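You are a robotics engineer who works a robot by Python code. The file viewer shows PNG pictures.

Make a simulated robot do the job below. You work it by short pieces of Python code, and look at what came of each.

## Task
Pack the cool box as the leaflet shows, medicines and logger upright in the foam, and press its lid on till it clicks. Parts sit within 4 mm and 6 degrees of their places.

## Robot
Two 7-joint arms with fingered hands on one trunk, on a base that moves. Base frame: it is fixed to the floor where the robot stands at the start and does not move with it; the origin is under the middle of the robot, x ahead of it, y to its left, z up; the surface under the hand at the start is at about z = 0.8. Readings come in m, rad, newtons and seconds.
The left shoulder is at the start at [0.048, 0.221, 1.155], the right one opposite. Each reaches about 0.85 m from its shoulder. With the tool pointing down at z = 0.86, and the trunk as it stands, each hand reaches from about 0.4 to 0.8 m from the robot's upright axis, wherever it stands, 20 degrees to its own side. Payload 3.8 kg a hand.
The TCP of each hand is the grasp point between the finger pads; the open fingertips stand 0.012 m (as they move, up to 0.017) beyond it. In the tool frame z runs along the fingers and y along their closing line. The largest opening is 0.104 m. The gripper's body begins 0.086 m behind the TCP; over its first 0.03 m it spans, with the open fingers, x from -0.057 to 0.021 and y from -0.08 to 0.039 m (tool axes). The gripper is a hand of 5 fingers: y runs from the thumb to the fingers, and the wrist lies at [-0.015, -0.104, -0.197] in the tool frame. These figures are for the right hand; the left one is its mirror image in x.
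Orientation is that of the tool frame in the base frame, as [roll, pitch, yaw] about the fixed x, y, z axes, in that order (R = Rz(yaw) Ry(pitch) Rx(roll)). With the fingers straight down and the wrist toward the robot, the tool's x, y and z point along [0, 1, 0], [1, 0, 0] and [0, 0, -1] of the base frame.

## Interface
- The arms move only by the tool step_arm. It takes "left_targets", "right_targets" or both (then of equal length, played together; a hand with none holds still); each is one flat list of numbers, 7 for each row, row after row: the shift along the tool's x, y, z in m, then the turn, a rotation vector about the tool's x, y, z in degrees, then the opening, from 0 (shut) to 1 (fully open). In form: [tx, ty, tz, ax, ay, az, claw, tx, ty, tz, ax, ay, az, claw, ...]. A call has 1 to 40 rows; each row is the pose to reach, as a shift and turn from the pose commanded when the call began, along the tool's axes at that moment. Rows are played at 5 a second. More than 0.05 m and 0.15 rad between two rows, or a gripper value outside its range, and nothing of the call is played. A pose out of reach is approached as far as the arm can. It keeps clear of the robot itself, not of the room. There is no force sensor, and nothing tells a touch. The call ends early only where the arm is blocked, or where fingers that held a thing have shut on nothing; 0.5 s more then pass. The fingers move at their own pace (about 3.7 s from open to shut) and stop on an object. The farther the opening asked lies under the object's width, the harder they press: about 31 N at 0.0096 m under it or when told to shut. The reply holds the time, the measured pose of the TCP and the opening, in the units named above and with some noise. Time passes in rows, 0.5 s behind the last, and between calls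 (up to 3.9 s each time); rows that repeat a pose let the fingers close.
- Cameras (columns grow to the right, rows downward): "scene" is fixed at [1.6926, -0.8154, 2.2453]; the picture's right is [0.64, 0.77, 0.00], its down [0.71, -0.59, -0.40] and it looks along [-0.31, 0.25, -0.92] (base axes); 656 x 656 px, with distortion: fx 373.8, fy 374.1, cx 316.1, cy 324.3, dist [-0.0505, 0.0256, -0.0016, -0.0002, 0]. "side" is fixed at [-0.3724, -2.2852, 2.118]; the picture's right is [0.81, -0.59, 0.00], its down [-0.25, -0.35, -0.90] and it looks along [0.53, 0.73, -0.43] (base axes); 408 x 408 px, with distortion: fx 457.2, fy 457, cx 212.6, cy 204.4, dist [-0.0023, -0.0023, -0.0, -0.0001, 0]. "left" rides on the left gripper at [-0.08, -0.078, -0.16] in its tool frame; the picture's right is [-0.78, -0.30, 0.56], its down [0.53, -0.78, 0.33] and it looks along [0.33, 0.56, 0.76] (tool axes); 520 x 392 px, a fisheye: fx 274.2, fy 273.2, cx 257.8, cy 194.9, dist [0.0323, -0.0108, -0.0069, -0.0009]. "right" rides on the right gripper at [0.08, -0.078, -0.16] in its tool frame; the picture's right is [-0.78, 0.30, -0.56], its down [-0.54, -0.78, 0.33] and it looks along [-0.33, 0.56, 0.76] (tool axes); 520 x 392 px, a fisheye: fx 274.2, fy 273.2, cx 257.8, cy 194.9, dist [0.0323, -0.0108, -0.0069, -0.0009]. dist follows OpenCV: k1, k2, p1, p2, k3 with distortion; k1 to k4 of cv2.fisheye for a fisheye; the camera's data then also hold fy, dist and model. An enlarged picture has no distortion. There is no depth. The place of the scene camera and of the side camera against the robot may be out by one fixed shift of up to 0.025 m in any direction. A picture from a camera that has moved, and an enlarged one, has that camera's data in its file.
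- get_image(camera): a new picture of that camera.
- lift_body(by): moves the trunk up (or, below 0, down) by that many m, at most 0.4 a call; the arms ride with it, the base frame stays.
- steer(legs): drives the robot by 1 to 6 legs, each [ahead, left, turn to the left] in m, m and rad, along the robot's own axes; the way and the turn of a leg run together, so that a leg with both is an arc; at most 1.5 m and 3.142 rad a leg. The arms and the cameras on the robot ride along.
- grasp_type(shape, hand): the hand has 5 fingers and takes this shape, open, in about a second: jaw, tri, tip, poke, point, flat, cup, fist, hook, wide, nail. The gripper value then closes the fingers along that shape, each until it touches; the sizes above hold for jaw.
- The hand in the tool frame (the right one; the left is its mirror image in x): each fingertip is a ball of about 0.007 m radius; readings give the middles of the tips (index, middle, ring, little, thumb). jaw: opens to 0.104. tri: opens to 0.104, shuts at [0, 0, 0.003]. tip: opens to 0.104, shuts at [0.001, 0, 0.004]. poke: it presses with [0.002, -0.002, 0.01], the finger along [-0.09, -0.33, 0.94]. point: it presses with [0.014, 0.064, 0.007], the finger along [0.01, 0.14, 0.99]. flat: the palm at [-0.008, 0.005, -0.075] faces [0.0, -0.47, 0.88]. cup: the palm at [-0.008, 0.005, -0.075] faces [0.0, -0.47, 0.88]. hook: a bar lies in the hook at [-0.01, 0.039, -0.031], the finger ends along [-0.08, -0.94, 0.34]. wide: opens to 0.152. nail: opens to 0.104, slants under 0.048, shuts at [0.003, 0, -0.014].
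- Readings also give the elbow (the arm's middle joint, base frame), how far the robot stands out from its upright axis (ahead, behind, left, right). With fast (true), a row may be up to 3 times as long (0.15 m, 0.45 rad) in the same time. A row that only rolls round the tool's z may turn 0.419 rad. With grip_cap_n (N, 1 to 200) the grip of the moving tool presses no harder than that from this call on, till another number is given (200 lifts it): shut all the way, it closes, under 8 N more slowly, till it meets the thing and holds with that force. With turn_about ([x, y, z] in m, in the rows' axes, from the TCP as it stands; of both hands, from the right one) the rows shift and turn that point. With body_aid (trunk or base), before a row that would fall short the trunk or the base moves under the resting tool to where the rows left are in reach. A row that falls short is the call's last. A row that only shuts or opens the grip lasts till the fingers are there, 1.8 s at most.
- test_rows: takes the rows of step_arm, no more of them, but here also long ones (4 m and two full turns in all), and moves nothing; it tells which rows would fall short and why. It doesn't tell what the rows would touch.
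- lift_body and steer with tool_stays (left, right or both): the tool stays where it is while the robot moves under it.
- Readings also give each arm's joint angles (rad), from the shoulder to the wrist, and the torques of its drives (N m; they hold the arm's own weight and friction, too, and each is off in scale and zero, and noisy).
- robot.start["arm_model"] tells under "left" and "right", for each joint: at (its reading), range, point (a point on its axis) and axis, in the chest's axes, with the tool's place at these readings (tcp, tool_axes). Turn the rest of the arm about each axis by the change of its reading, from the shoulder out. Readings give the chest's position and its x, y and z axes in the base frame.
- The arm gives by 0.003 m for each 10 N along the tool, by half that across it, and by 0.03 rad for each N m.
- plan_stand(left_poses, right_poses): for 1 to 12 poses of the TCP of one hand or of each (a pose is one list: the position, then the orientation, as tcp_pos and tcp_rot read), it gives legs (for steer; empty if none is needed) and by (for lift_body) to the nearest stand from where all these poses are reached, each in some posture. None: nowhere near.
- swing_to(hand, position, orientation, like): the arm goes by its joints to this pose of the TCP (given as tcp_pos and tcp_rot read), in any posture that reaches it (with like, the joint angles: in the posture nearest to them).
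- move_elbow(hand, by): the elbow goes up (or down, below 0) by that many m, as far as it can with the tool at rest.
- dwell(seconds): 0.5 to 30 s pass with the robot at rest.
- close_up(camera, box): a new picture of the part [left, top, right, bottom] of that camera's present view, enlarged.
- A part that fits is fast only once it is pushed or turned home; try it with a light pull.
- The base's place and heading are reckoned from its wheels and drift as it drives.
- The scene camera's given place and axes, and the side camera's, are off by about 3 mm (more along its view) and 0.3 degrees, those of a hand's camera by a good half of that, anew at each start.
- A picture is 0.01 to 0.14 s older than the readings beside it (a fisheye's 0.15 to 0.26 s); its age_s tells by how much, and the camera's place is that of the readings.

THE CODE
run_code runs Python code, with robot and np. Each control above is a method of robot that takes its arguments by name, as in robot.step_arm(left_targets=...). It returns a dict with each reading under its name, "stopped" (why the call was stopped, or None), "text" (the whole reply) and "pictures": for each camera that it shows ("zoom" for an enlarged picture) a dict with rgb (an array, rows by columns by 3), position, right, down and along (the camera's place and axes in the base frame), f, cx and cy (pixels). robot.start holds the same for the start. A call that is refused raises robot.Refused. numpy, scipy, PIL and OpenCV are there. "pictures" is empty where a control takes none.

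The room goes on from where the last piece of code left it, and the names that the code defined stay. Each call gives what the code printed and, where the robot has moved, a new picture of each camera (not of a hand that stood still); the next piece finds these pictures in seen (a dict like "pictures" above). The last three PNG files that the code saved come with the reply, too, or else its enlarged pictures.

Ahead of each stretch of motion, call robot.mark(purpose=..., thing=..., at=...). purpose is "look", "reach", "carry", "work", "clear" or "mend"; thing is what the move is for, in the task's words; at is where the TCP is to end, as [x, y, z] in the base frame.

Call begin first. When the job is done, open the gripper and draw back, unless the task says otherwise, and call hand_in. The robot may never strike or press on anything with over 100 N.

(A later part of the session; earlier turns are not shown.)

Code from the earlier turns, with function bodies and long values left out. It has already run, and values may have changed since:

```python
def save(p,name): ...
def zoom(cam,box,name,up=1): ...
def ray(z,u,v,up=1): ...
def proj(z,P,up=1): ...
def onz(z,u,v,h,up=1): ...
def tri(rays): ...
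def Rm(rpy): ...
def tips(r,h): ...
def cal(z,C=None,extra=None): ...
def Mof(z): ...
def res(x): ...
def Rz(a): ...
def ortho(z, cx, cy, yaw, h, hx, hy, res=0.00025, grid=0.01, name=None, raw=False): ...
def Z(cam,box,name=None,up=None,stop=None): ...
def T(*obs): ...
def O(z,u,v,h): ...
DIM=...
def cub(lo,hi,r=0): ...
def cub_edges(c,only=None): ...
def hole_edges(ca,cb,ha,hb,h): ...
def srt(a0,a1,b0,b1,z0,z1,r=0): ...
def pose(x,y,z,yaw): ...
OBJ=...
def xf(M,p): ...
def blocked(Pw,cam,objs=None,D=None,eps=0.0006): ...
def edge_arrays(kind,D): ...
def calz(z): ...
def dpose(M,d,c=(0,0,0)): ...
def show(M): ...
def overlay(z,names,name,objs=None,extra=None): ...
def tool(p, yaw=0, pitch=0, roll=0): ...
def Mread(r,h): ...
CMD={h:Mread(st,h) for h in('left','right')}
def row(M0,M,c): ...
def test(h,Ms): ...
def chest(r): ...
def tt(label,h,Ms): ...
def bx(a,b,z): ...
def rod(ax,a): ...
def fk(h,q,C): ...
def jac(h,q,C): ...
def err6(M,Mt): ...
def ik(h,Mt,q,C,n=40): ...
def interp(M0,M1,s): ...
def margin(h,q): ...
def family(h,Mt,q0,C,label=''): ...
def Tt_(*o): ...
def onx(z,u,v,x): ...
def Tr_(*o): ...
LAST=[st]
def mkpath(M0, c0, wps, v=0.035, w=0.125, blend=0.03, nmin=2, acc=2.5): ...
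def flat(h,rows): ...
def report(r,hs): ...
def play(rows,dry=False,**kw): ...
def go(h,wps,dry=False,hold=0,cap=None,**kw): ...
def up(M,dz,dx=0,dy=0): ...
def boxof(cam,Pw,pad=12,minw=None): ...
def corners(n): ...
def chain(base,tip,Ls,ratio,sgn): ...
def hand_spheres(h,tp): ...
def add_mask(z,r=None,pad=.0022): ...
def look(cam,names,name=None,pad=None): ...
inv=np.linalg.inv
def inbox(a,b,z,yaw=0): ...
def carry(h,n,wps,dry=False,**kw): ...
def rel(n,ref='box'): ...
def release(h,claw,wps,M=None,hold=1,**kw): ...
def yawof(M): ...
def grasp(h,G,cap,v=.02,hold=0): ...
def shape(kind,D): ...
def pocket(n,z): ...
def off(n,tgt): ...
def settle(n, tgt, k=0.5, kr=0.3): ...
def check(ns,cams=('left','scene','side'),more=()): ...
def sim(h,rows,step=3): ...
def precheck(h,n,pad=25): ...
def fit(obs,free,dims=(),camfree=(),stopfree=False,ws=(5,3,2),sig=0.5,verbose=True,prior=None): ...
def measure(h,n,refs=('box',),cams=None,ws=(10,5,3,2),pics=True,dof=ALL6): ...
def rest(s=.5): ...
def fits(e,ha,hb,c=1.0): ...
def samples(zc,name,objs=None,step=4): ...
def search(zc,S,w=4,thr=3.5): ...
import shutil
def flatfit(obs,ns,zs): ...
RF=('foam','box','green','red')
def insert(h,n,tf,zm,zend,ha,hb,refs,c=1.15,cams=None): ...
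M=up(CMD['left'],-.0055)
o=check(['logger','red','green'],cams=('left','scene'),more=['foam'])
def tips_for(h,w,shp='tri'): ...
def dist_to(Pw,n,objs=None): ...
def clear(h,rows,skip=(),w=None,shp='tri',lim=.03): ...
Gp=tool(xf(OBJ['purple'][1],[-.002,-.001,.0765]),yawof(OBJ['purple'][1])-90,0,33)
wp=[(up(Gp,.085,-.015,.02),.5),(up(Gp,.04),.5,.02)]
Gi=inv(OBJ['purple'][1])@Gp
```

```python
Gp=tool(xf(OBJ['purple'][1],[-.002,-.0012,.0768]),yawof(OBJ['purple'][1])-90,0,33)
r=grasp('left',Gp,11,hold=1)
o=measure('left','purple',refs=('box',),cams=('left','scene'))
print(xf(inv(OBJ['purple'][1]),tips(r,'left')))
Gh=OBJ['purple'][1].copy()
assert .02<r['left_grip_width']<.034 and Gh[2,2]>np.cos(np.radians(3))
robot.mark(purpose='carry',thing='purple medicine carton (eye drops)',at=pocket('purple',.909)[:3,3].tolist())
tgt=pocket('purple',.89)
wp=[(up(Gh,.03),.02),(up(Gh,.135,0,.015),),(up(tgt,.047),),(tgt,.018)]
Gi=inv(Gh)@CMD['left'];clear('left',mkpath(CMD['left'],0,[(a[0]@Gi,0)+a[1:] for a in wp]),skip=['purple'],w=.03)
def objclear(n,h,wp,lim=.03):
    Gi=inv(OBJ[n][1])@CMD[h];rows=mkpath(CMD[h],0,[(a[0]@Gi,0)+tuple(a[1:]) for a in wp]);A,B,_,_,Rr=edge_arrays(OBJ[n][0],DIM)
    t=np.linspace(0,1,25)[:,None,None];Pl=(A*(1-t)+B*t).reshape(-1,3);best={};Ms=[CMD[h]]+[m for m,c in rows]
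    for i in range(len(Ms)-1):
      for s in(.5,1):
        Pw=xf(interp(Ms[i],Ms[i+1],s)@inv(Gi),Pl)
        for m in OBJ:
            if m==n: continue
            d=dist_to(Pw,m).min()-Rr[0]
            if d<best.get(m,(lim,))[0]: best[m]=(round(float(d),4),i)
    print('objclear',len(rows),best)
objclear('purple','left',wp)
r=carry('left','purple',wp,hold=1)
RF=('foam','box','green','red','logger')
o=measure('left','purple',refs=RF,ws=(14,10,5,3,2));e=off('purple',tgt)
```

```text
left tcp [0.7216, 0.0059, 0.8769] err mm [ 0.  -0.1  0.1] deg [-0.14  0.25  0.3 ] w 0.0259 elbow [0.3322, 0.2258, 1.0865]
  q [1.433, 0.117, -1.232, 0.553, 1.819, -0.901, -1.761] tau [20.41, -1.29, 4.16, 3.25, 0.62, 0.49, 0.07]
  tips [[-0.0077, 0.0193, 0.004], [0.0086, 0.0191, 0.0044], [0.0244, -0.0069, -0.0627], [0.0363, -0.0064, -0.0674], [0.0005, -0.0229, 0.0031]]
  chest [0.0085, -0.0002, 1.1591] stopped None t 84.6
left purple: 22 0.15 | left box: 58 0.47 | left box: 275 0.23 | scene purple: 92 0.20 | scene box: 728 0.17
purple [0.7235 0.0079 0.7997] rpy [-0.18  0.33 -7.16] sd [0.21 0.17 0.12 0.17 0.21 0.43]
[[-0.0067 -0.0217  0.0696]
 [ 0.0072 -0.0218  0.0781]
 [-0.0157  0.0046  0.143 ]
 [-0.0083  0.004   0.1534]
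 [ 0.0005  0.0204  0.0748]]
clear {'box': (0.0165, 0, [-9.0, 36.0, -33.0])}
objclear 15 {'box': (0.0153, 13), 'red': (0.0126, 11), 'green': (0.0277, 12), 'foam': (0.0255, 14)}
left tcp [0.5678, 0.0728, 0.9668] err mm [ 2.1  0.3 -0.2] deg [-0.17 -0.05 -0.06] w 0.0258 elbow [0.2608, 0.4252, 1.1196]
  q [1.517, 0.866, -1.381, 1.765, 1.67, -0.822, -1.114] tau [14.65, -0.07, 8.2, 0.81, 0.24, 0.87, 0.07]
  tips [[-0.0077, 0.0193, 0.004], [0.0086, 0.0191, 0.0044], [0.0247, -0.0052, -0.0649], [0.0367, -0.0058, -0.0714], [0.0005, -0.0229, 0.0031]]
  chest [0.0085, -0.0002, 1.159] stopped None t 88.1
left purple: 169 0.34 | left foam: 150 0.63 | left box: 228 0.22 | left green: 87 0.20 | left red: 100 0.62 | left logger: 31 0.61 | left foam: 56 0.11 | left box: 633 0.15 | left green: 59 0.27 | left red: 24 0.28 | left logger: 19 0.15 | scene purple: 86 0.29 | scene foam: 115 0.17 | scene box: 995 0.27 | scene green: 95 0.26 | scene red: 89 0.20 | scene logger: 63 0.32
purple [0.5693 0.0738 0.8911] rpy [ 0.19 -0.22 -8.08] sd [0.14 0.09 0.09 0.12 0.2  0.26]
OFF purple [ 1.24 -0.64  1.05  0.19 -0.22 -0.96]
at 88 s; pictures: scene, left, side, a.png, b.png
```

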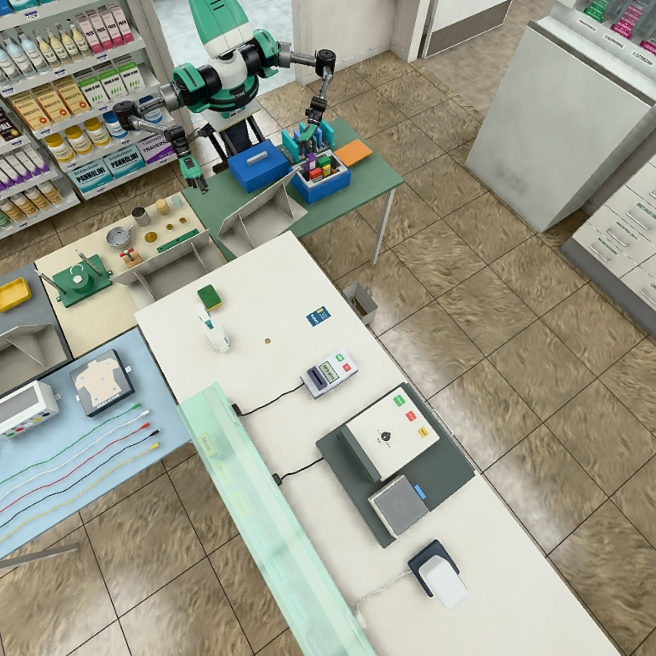

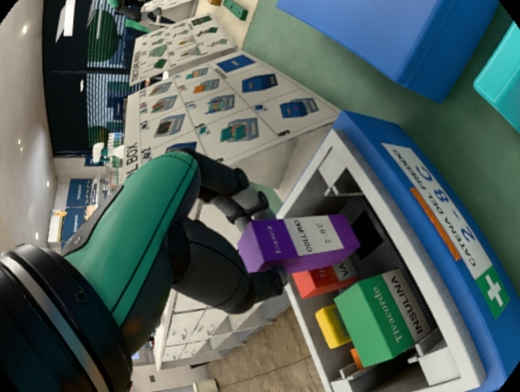

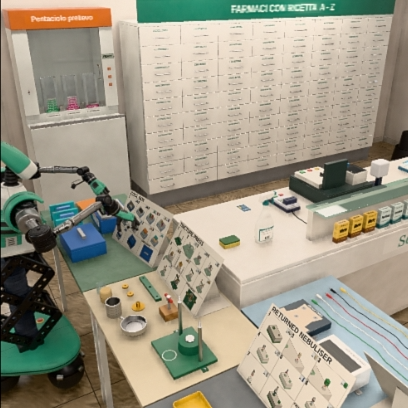

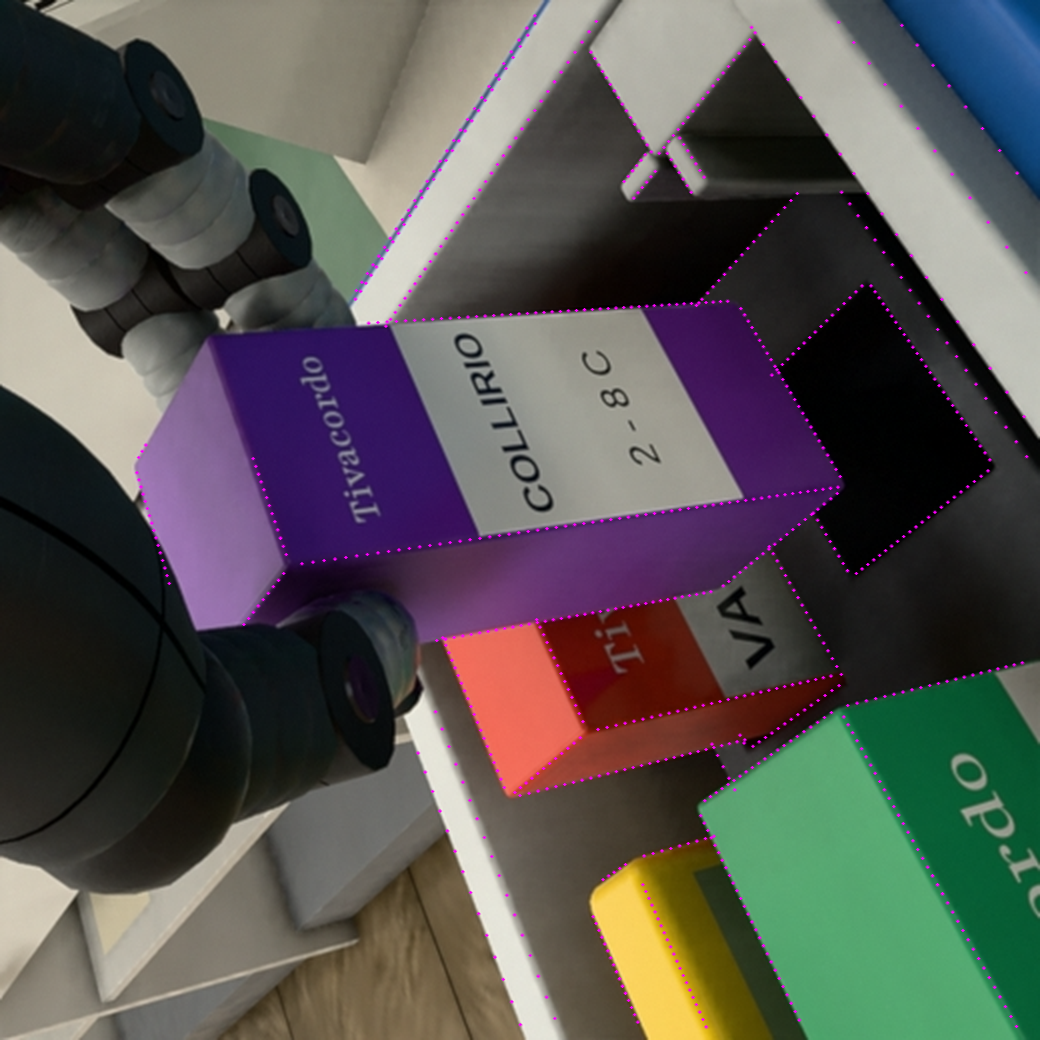

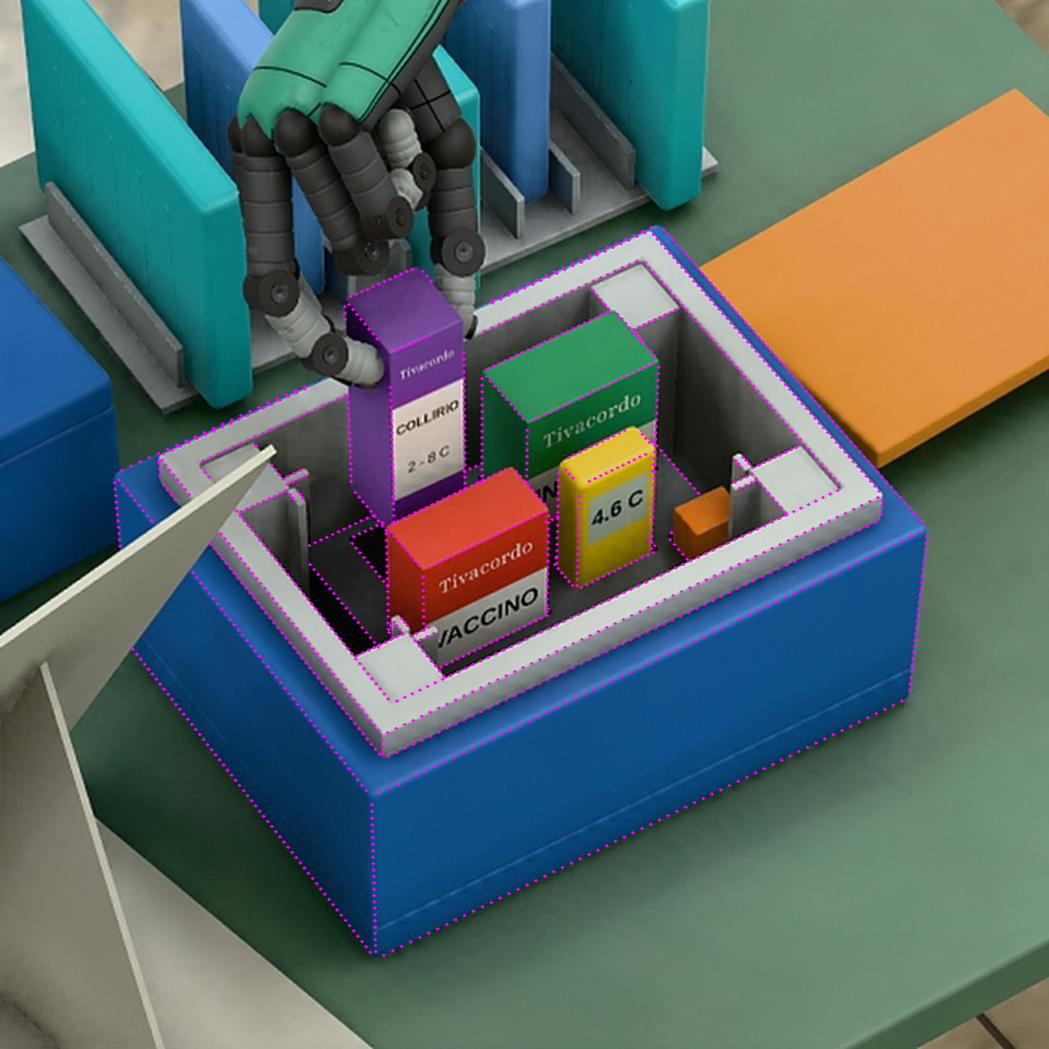

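```python
def insert(h,n,tf,zm,zend,ha,hb,refs,c=1.15,cams=None):
    settle(n,tf(OBJ[n][1][2,3]),.85,.7)
    z=zm+.003
    r=carry(h,n,[(tf(z),.010)],acc=2)
    o=measure(h,n,refs=refs,cams=cams);e=off(n,tf(z))
    if not fits(e,ha,hb,c):
        settle(n,tf(z),.8,.6);z-=.001
        r=carry(h,n,[(tf(z),.003)],acc=1.0)
        o=measure(h,n,refs=refs,cams=cams);e=off(n,tf(z))
        assert fits(e,ha,hb,c+.2),'not lined up'
    settle(n,tf(z),.7,0.2)
    r=carry(h,n,[(tf(zm+.0008),.003),(tf(zm-.009),.006)],acc=1.2)
    o=measure(h,n,refs=refs,cams=cams);e=off(n,tf(zm-.009))
    assert e[2]<2.2 and np.abs(e[3:5]).max()<2,'caught'
    settle(n,tf(zm-.009),.4,.3);OBJ[n][1][2,3]=zm-.009
    r=carry(h,n,[(tf(zend),.014)],acc=1.5)
    o=measure(h,n,refs=refs,cams=cams);e=off(n,tf(zend));return o,e
o,e=insert('left','purple',lambda z:pocket('purple',z),.8645,.8325,16,16,RF)
```

```text
left tcp [0.5654, 0.0729, 0.9433] err mm [ 0.4 -0.4 -0.2] deg [-0.06 -0.22 -0.27] w 0.0258 elbow [0.2564, 0.4276, 1.1154]
  q [1.492, 0.869, -1.421, 1.766, 1.646, -0.766, -1.115] tau [14.8, -0.04, 8.16, 1.11, 0.3, 0.89, 0.03]
  tips [[-0.0077, 0.0193, 0.004], [0.0086, 0.0191, 0.0044], [0.0247, -0.0052, -0.0649], [0.0367, -0.0058, -0.0714], [0.0005, -0.0229, 0.0031]]
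  chest [0.0083, -0.0002, 1.1596] stopped None t 89.5
left purple: 168 0.43 | left foam: 106 0.85 | left box: 202 0.36 | left green: 63 0.26 | left red: 81 0.51 | left logger: 18 0.63 | left foam: 45 0.95 | left box: 615 0.16 | left green: 62 0.32 | left red: 18 0.24 | left logger: 18 0.20 | scene purple: 75 0.24 | scene foam: 106 0.15 | scene box: 978 0.27 | scene green: 95 0.24 | scene red: 89 0.21 | scene logger: 62 0.25
purple [0.568  0.0741 0.8675] rpy [ 0.13  0.03 -7.9 ] sd [0.15 0.08 0.1  0.11 0.22 0.27]
OFF purple [-0.03 -0.48  0.05  0.13  0.03 -0.78]
left tcp [0.5649, 0.0749, 0.9327] err mm [-0.2  1.3  1.3] deg [ 0.07 -0.17  0.21] w 0.0258 elbow [0.2537, 0.4261, 1.1107]
  q [1.473, 0.869, -1.429, 1.765, 1.625, -0.745, -1.108] tau [14.69, 0.16, 8.34, 1.3, 0.18, 0.9, 0.05]
  tips [[-0.0077, 0.0193, 0.004], [0.0086, 0.0191, 0.0044], [0.0247, -0.0052, -0.0649], [0.0367, -0.0058, -0.0714], [0.0005, -0.0229, 0.0031]]
  chest [0.0083, -0.0002, 1.1596] stopped None t 90.6
left purple: 104 0.68 | left foam: 124 0.69 | left box: 191 0.25 | left green: 51 0.22 | left red: 55 0.90 | left logger: 16 0.50 | left foam: 49 0.87 | left box: 606 0.17 | left green: 61 0.32 | left red: 13 0.17 | left logger: 18 0.12 | scene purple: 59 0.25 | scene foam: 99 0.19 | scene box: 995 0.16 | scene green: 89 0.20 | scene red: 90 0.15 | scene logger: 65 0.19
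purple [0.5686 0.0742 0.8562] rpy [-0.03 -0.28 -6.99] sd [0.52 0.37 0.1  0.33 0.49 0.35]
OFF purple [ 0.56 -0.33  0.66 -0.03 -0.28  0.13]
left tcp [0.5649, 0.0732, 0.9088] err mm [-0.1 -0.6  0.4] deg [-0.   -0.31  0.1 ] w 0.0267 elbow [0.2519, 0.4262, 1.1022]
  q [1.429, 0.862, -1.442, 1.751, 1.602, -0.707, -1.127] tau [14.81, 0.48, 8.11, 1.63, 0.15, 0.9, 0.08]
  tips [[-0.0077, 0.0193, 0.004], [0.0088, 0.0187, 0.0029], [0.0249, -0.0043, -0.0657], [0.0367, -0.0058, -0.0714], [0.0014, -0.0233, 0.0032]]
  chest [0.0083, -0.0002, 1.1596] stopped None t 91.6
left purple: 87 0.38 | left foam: 60 0.79 | left box: 190 0.21 | left green: 66 0.24 | left red: 40 0.83 | left logger: 10 0.44 | left foam: 19 0.49 | left box: 612 0.13 | left green: 63 0.31 | left red: 8 0.70 | left logger: 17 0.13 | scene purple: 42 0.31 | scene foam: 98 0.17 | scene box: 967 0.17 | scene green: 79 0.20 | scene red: 89 0.17 | scene logger: 62 0.19
purple [0.5678 0.0746 0.833 ] rpy [ 0.12  0.34 -7.31] sd [0.47 0.28 0.1  0.23 0.39 0.36]
OFF purple [-0.3  -0.09  0.53  0.12  0.34 -0.19]
at 92 s; pictures: scene, left, side, a.png, b.png
```

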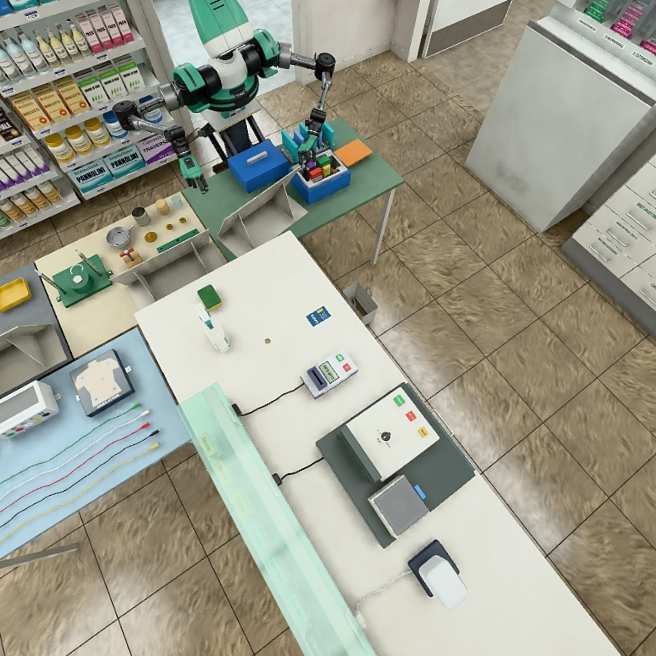

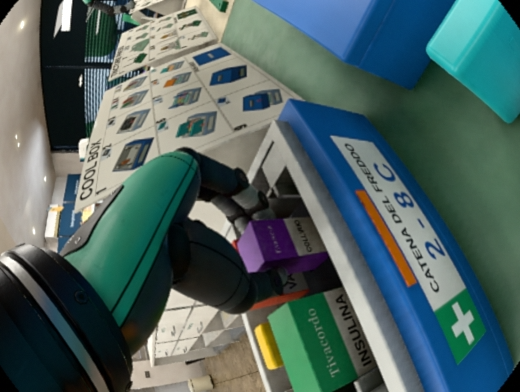

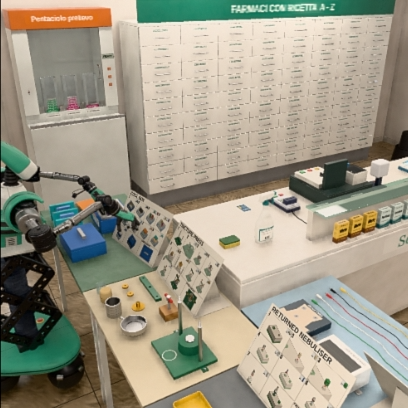

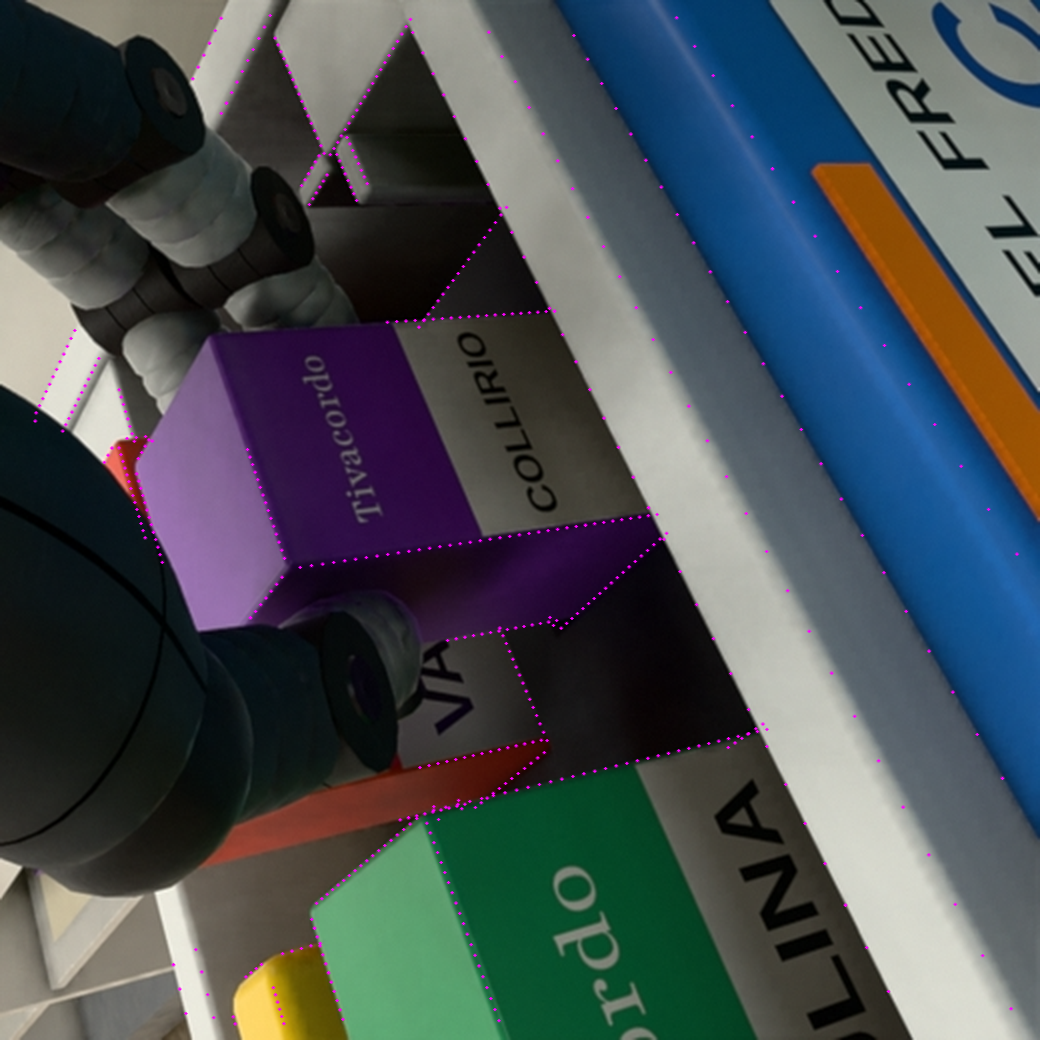

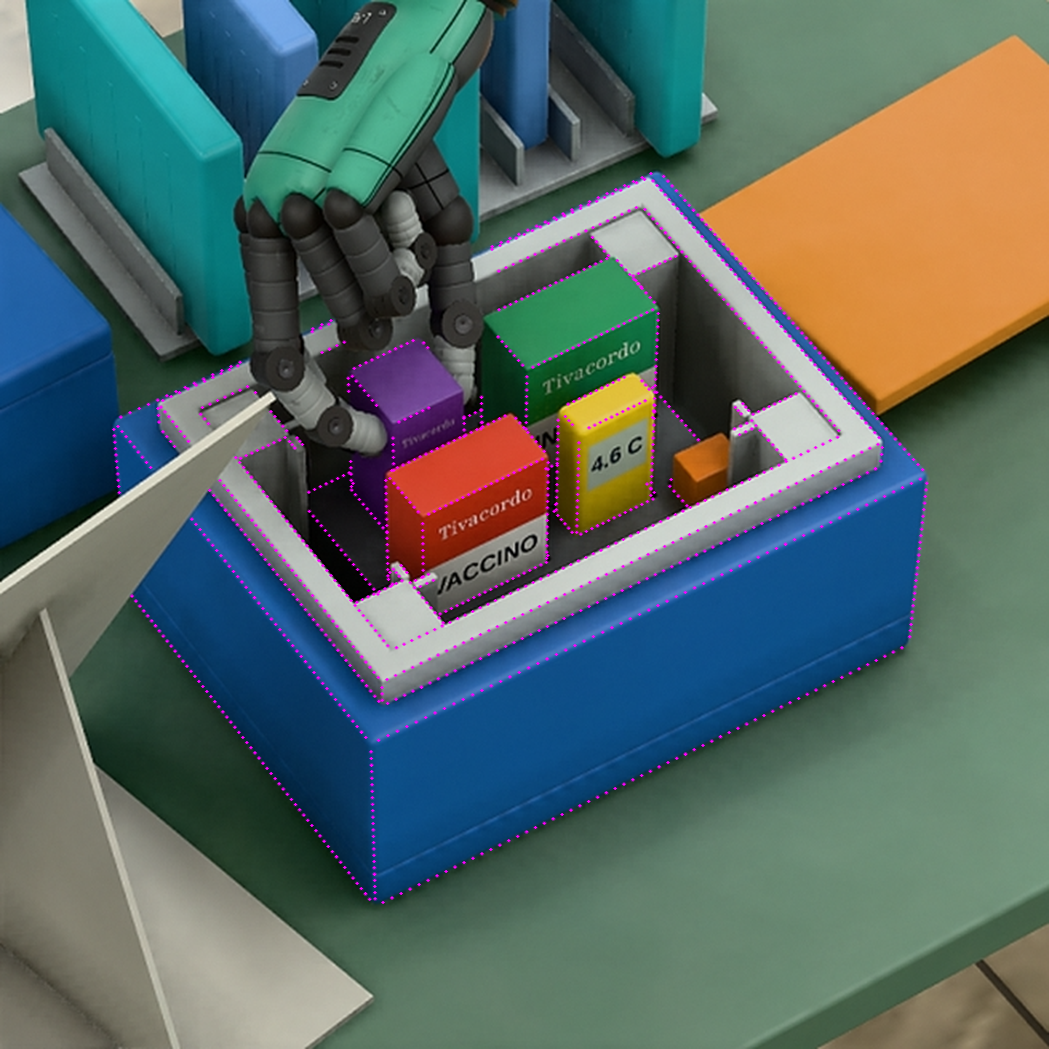

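```python
M=up(CMD['left'],-.0015)
robot.mark(purpose='clear',thing='purple medicine carton (eye drops)',at=up(M,.045)[:3,3].tolist())
r=release('left',.375,[(up(M,.015),.375,.012),(up(M,.045),.375,.02)],M=M,hold=1,acc=1.5)
OBJ['purple'][1]=pocket('purple',.824)
GA=tool(xf(OBJ['A'][1],[0.0025,0,.0895]),yawof(OBJ['A'][1]),0,0)
wp=[(up(GA,.062,.02),.32),(up(GA,.035),.32,.02)]
clear('left',mkpath(CMD['left'],.375,wp+[(GA,.32)]))
robot.mark(purpose='reach',thing='first long cold pack',at=GA[:3,3].tolist())
r=go('left',wp)
o=check(['purple'],cams=('scene',),more=['foam','green','red','logger']);shutil.copy('a.png','b.png')
flatfit(o,['purple','logger','red','green','foam'],[.824]*4+[.82])
d=precheck('left','A')
```

```text
left tcp [0.565, 0.0738, 0.9525] err mm [0.  0.  0.6] deg [-0.   -0.31  0.1 ] w 0.0396 elbow [0.2544, 0.4283, 1.1231]
  q [1.52, 0.874, -1.424, 1.778, 1.646, -0.777, -1.087] tau [14.89, -0.08, 8.14, 1.19, 0.17, 0.74, 0.12]
  tips [[-0.009, 0.0258, 0.0041], [0.0082, 0.0255, 0.0036], [0.0249, -0.0071, -0.0558], [0.0357, -0.0084, -0.0615], [-0.0004, -0.0284, 0.0031]]
  chest [0.0093, -0.0001, 1.1596] stopped None t 94.2
clear {'purple': (0.027, 0, [-8.0, 26.0, 4.0]), 'A': (0.0037, 9, [0.0, -24.0, 3.0]), 'B': (0.0024, 10, [0.0, -36.0, -16.0])}
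left tcp [0.3409, 0.1163, 0.9301] err mm [-0.2  0.3  0.5] deg [-0.04 -0.05 -0.  ] w 0.0339 elbow [0.1781, 0.484, 1.1296]
  q [1.485, 1.203, -1.424, 2.241, 1.918, -1.091, -0.799] tau [9.81, 0.6, 6.68, 0.53, 0.5, 0.42, 0.08]
  tips [[-0.0087, 0.0241, 0.003], [0.0082, 0.0237, 0.0036], [0.0251, -0.0068, -0.0556], [0.0366, -0.0079, -0.0619], [-0.0001, -0.0249, 0.0032]]
  chest [0.0093, -0.0001, 1.1598] stopped None t 96.6
box [0.594  0.1083 0.8   ] rpy [ 0.    0.   -7.64]
purple in box: mm [-17.64 -38.13  27.29] rpy [-0.03 -0.53 -0.72]
foam in box: mm [-0.46  0.27 20.  ] rpy [0.   0.   0.51]
green in box: mm [-22.39  36.7   24.  ] rpy [0.   0.   0.37]
red in box: mm [ 21.76 -36.89  24.  ] rpy [0.   0.   0.69]
logger in box: mm [21.08 25.43 24.  ] rpy [0.  0.  0.7]
purple in box: mm [-21.35 -36.26  24.  ] rpy [ 0.    0.   -0.56]
logger in box: mm [21.08 25.43 24.  ] rpy [0.  0.  0.7]
red in box: mm [ 21.76 -36.89  24.  ] rpy [0.   0.   0.69]
green in box: mm [-22.39  36.7   24.  ] rpy [0.   0.   0.37]
foam in box: mm [-0.46  0.26 20.  ] rpy [0.   0.   0.51]
left A: 147 0.07
A [0.3418 0.1153 0.7967] rpy [  0.     0.   -98.62] sd [0.09 0.32 0.89 0.16]
seen minus model, in commanded frame, mm [ -1.6  -3.6 -10.1]
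at 97 s; pictures: scene, left, side, b.png, a.png
```

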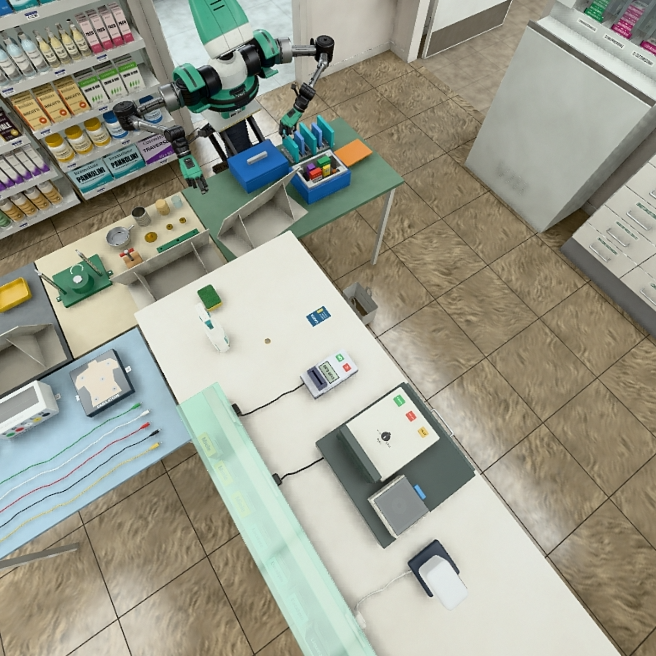

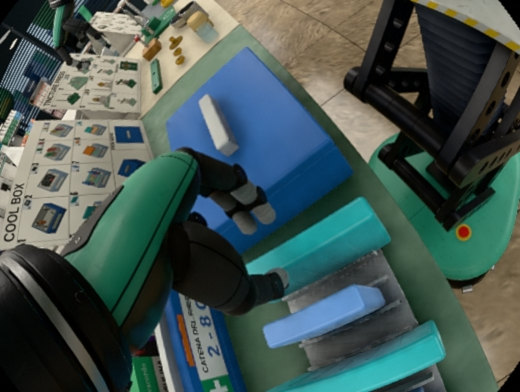

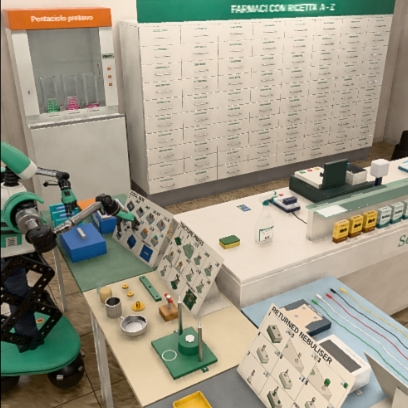

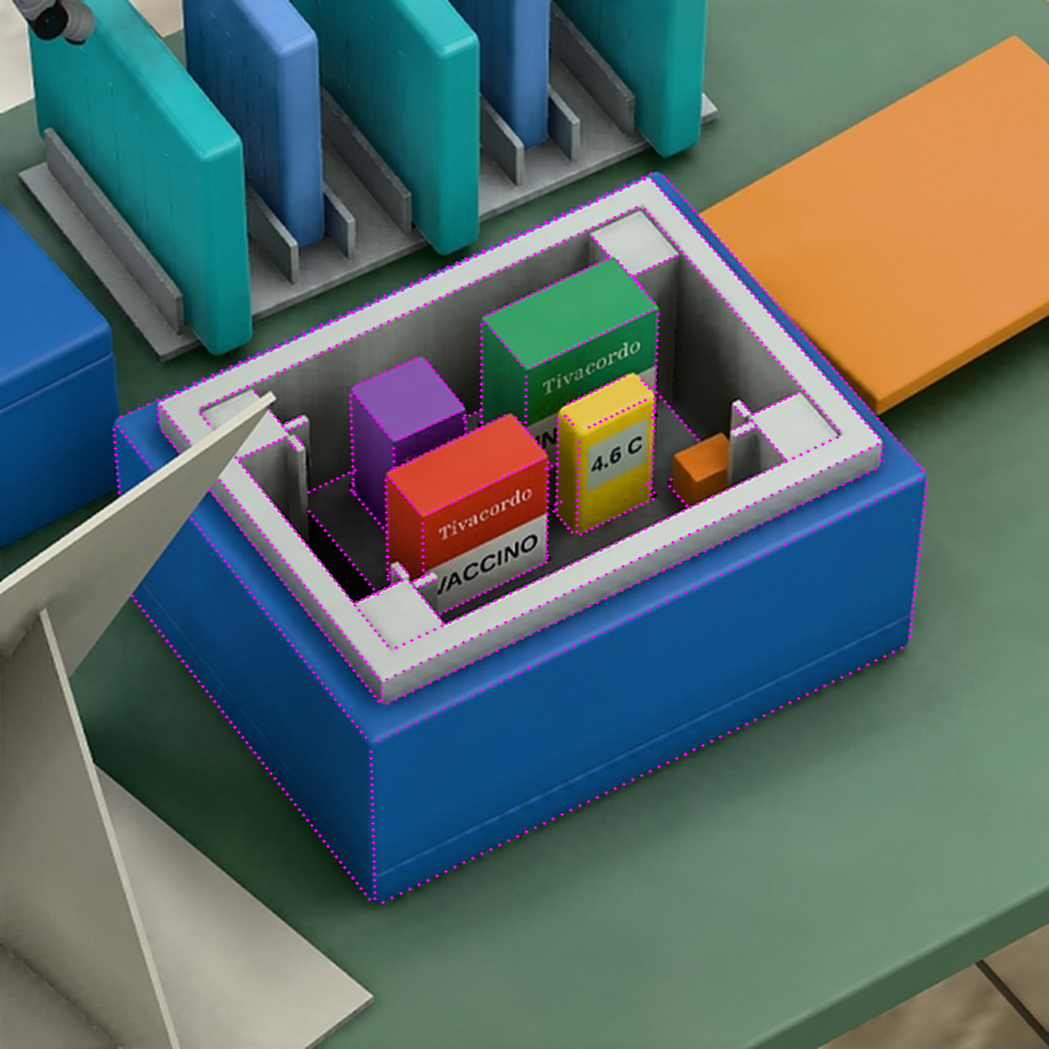

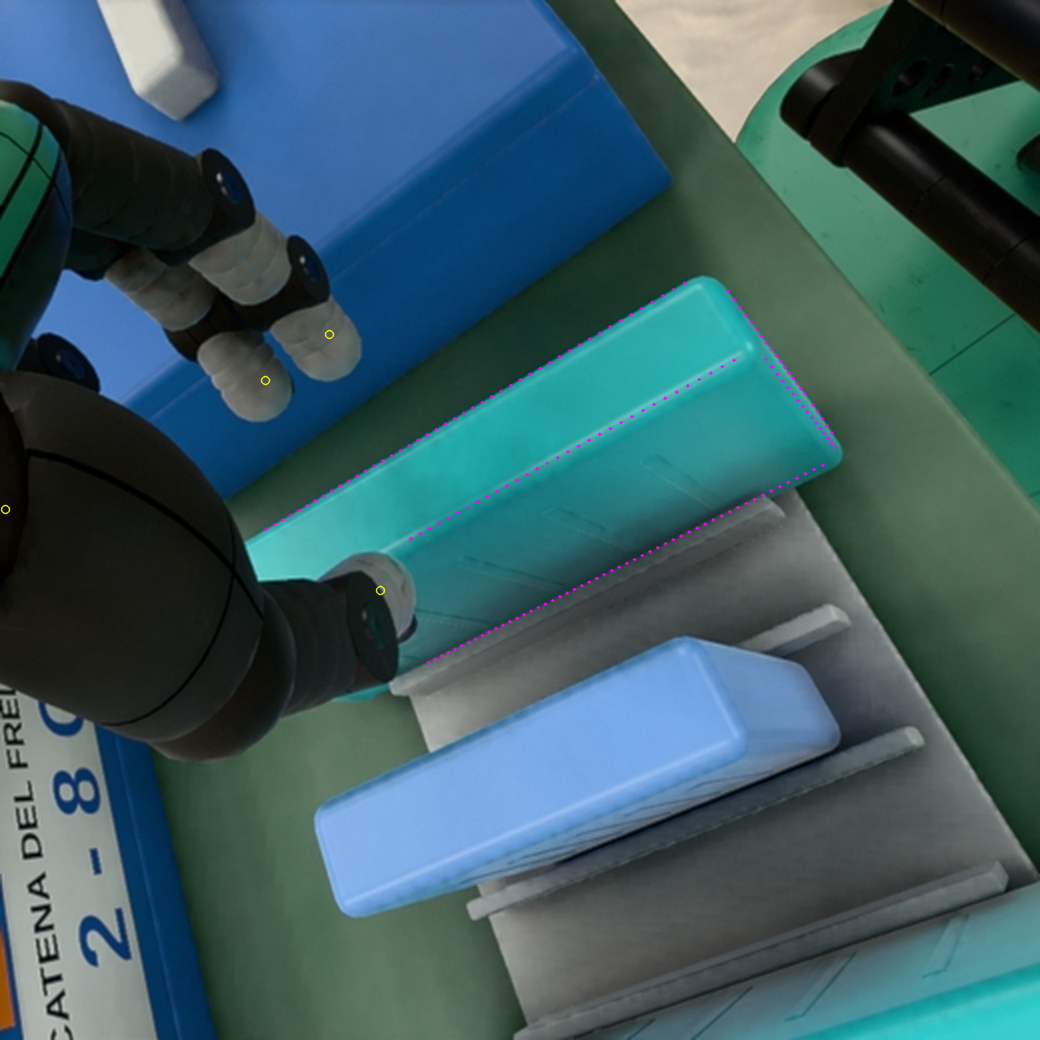

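```python
_shape3=shape
def shape(kind,D):
    if kind=='rack': return [srt(k*.054+s*.011,k*.054+s*.0145,-.053,.053,0,.026) for k in range(-2,3) for s in(-1,1)]+[srt(-.135,.135,-.056,.056,0,.005)],[]
    return _shape3(kind,D)
C_=OBJ['C'][1];OBJ['rack']=['rack',pose(C_[0,3],C_[1,3],.8,-98.62)]
def where(h,ns,pad=20):
    z=look(h,ns,pad=pad);fit([(z,ns)],{},stopfree=True,ws=(8,4,2));overlay(z,ns,'a.png',extra=tips(LAST[0],h))
    zc=calz(z);z0=cal(z);Mc=np.eye(4);Mc[:3,:3]=Mof(zc);Mc[:3,3]=zc['position'];M0=np.eye(4);M0[:3,:3]=Mof(z0);M0[:3,3]=z0['position']
    Mt=Mc@inv(M0)@Mread(LAST[0],h);e=err6(CMD[h],Mt);print('seen tcp minus commanded mm',np.round(e[:3]*1000,1));return e
e=where('left',['A','B'])
assert np.abs(e[:2]).max()<.0025
r=grasp('left',GA,22,hold=1)
o=measure('left','A',refs=('B',),cams=('left','scene','side'))
print(xf(inv(OBJ['A'][1]),tips(r,'left')))
```

```text
left A: 94 0.06 | left B: 162 0.10
seen tcp minus commanded mm [-1.  -0.5  0.1]
left tcp [0.3418, 0.1172, 0.8942] err mm [ 0.7  1.2 -0.4] deg [-0.04 -0.05 -0.  ] w 0.0148 elbow [0.1769, 0.4803, 1.1213]
  q [1.456, 1.197, -1.51, 2.225, 1.862, -1.018, -0.841] tau [10.2, 1.03, 6.83, 1.88, 0.58, 0.47, 0.04]
  tips [[-0.009, 0.0142, 0.0034], [0.009, 0.0145, 0.0027], [0.025, -0.0068, -0.062], [0.0361, -0.0075, -0.0674], [0.0, -0.0154, 0.0037]]
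  chest [0.0093, -0.0001, 1.16] stopped None t 99.5
left A: 91 0.15 | left B: 150 0.15 | left B: 162 0.19 | scene A: 80 0.25 | scene B: 89 0.17 | side A: 5 0.21 | side B: 25 0.17
A [0.3414 0.1178 0.8055] rpy [ -0.07   1.02 -99.23] sd [0.14 0.15 0.25 0.11 0.14 0.1 ]
[[ 0.0133 -0.0085  0.0855]
 [ 0.0134  0.0095  0.0863]
 [-0.0092  0.0251  0.1506]
 [-0.0102  0.0362  0.156 ]
 [-0.0163  0.0002  0.0847]]
at 99 s; pictures: scene, left, side, a.png, b.png, c.png
```

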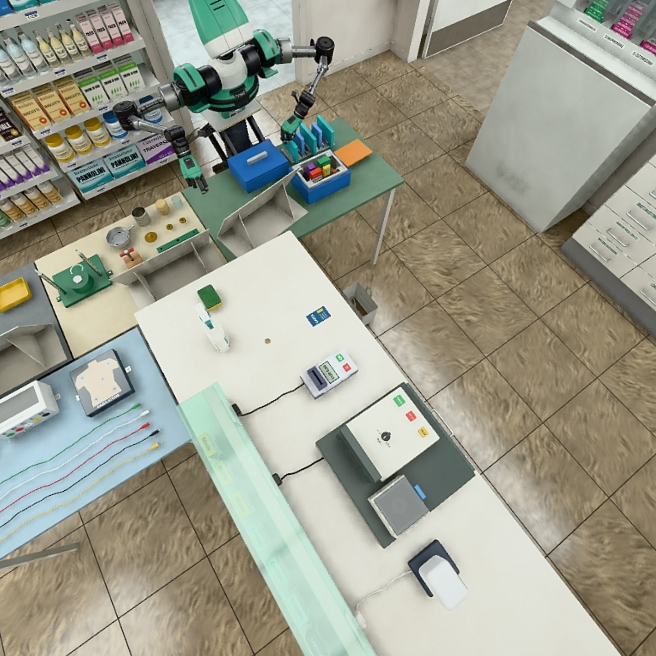

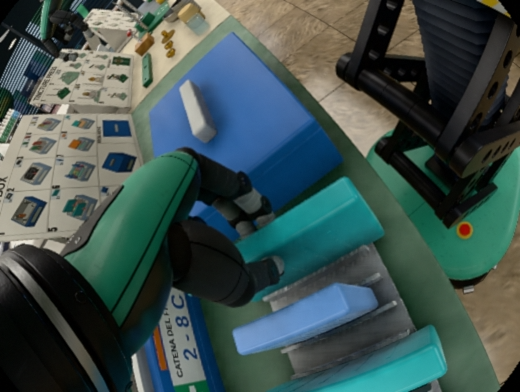

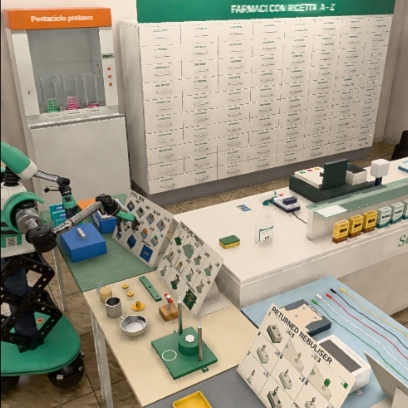

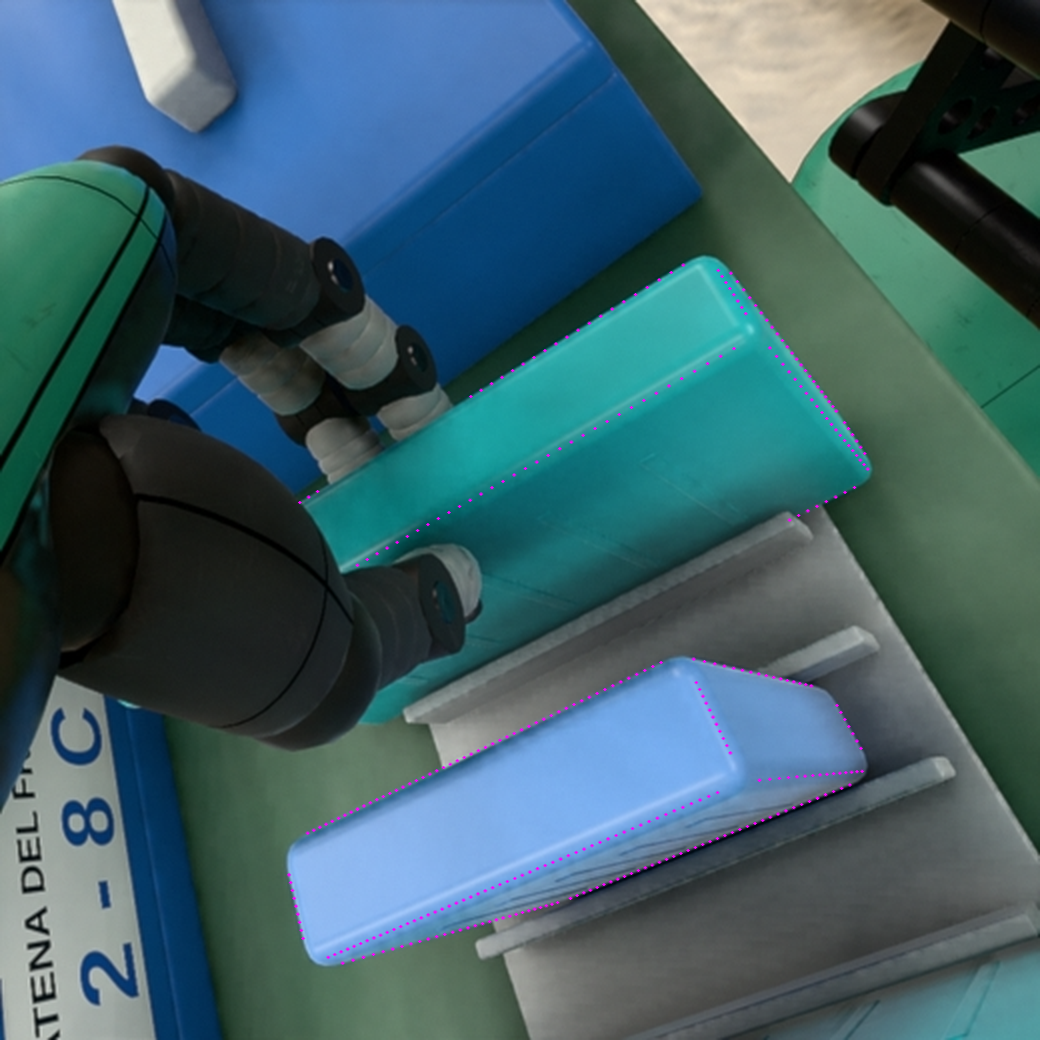

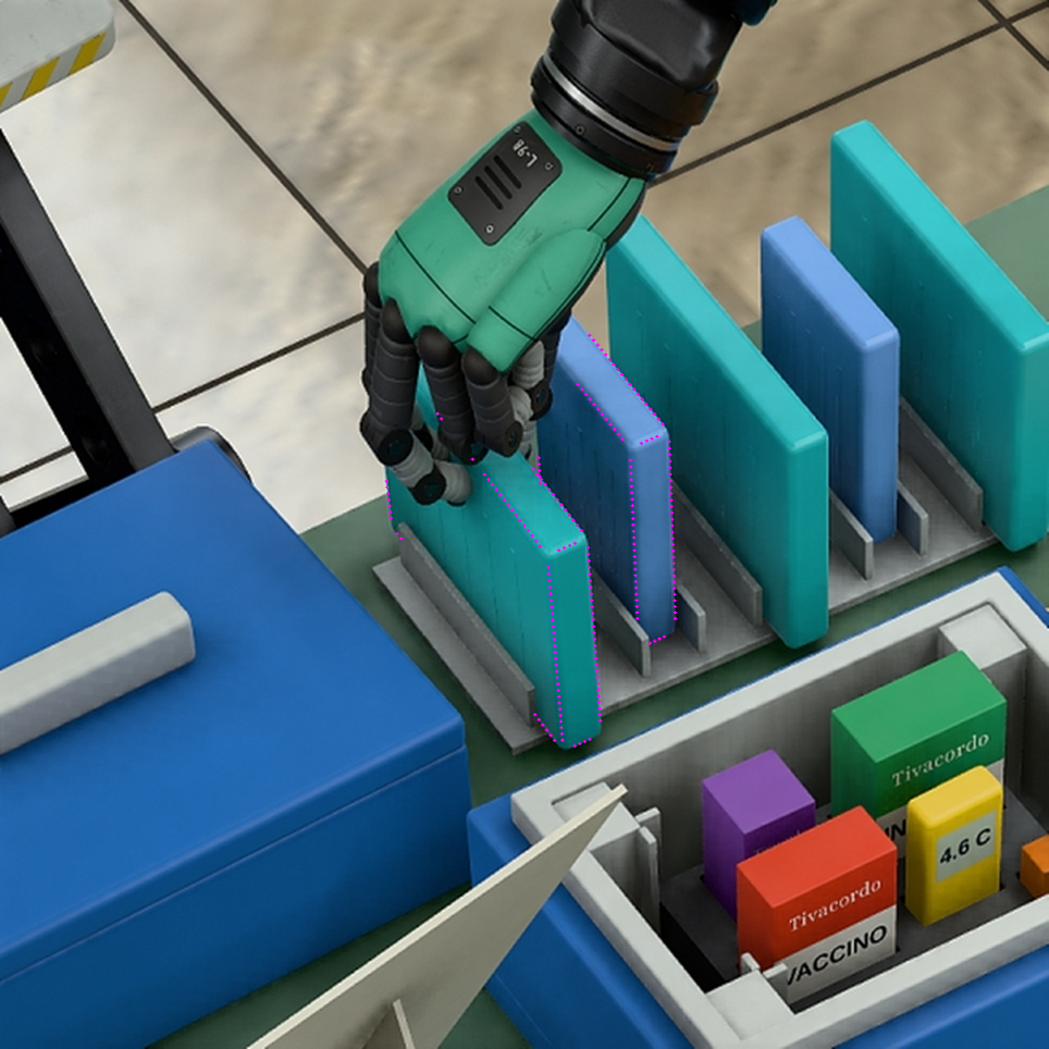

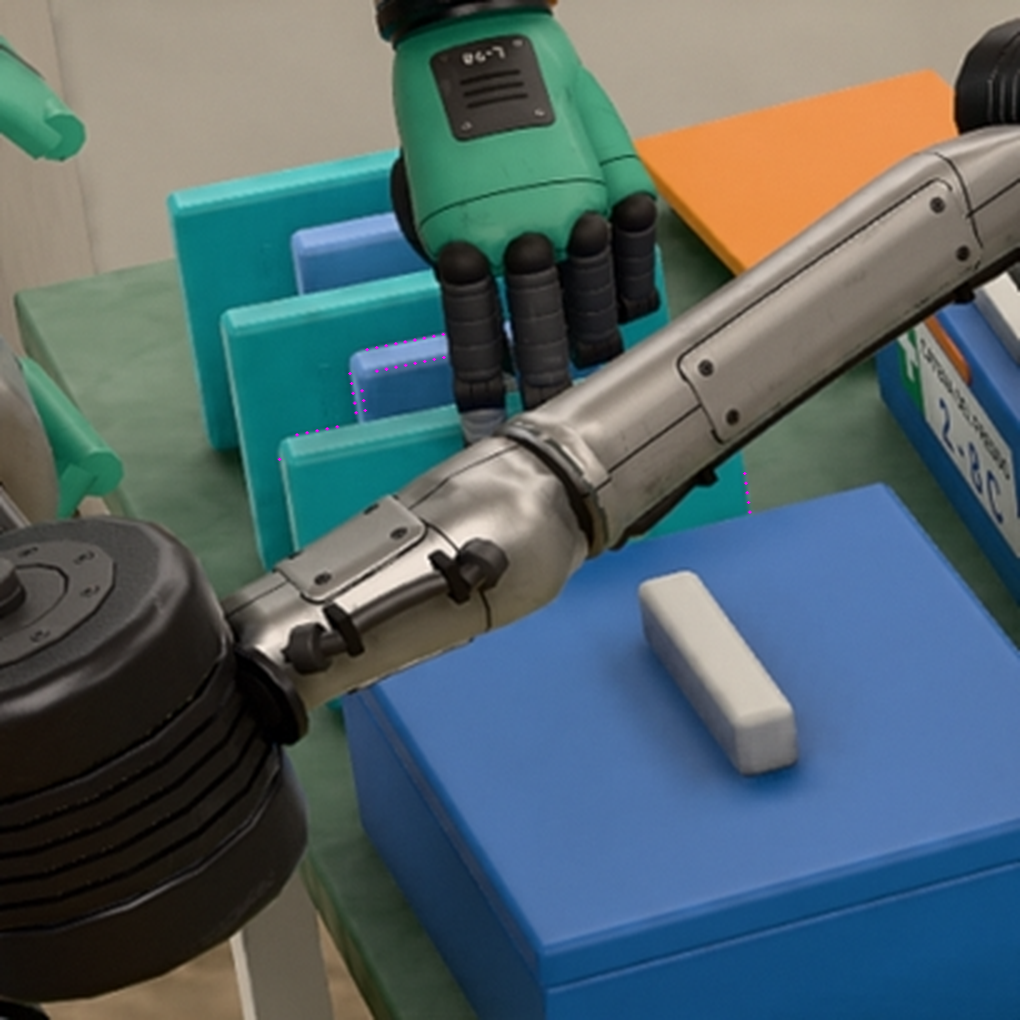

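```python
SL={'far':lambda z:inbox(.0591,0,z),'near':lambda z:inbox(-.0591,0,z),'right':lambda z:inbox(0,-.0891,z,-90),'left':lambda z:inbox(0,.0891,z,90)}
Gh=OBJ['A'][1].copy()
robot.mark(purpose='carry',thing='first long cold pack',at=SL['far'](.918)[:3,3].tolist())
r=carry('left','A',[(up(Gh,.04),.015)],acc=1.5)
o=measure('left','A',refs=('B',),cams=('left','scene'));e=off('A',up(Gh,.04))
assert abs(e[2])<4 and np.abs(e[3:]).max()<5
tgt=SL['far'](.912);G1=OBJ['A'][1].copy()
wp=[(up(G1,.095),),(up(tgt,.028),),(tgt,.015)]
objclear('A','left',wp)
r=carry('left','A',wp,hold=1,v=.03)
RF=('box','green','red','logger','purple')
o=measure('left','A',refs=RF,ws=(14,10,5,3,2));e=off('A',tgt)
```

```text
left tcp [0.3422, 0.1154, 0.9357] err mm [ 1.1 -0.6  1.1] deg [-0.04 -0.05 -0.  ] w 0.0149 elbow [0.1781, 0.4856, 1.1331]
  q [1.513, 1.204, -1.438, 2.243, 1.934, -1.093, -0.796] tau [10.8, 0.05, 7.51, 0.74, 0.78, 0.59, 0.06]
  tips [[-0.009, 0.0142, 0.0034], [0.009, 0.0145, 0.0027], [0.0248, -0.0031, -0.0661], [0.0369, -0.0059, -0.0698], [0.0, -0.0154, 0.0037]]
  chest [0.0094, -0.0001, 1.16] stopped None t 100.7
left A: 120 0.07 | left B: 174 0.20 | left B: 171 0.17 | scene A: 119 0.25 | scene B: 101 0.15
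A [0.3417 0.1176 0.8455] rpy [  -0.06    0.81 -100.52] sd [0.15 0.12 0.22 0.1  0.14 0.09]
OFF A [ 0.16  0.27 -0.01  0.04 -0.21 -1.29]
objclear 20 {'rack': (0.0234, 0), 'green': (0.0246, 13), 'purple': (0.0284, 13), 'logger': (0.0199, 19), 'red': (0.014, 19), 'box': (0.0137, 19)}
left tcp [0.6541, 0.0998, 1.0011] err mm [ 1.1 -0.2 -0.1] deg [-0.26  0.   -0.3 ] w 0.0145 elbow [0.307, 0.3522, 1.1761]
  q [1.794, 0.565, -1.583, 1.412, 1.169, -1.143, 0.838] tau [20.44, -0.16, 8.97, -0.14, -0.65, 0.63, 0.05]
  tips [[-0.009, 0.0142, 0.0034], [0.009, 0.0145, 0.0027], [0.0248, -0.0031, -0.0661], [0.0369, -0.0059, -0.0698], [0.0, -0.0154, 0.0037]]
  chest [0.0088, 0.001, 1.1611] stopped None t 105.8
left A: 138 0.67 | left box: 195 0.13 | left green: 73 0.21 | left red: 100 0.15 | left logger: 32 0.52 | left purple: 86 0.20 | left box: 498 0.16 | left green: 46 0.17 | left red: 41 0.20 | left logger: 21 0.35 | left purple: 35 0.16 | scene A: 174 0.22 | scene box: 884 0.22 | scene green: 12 0.04 | scene red: 34 0.22 | scene purple: 44 0.14
A [0.6534 0.1004 0.9117] rpy [ 0.14 -0.28 -7.14] sd [0.15 0.16 0.16 0.16 0.13 0.14]
OFF A [ 0.82  0.14 -0.33  0.14 -0.28  0.5 ]
at 106 s; pictures: scene, left, side, a.png, b.png
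```

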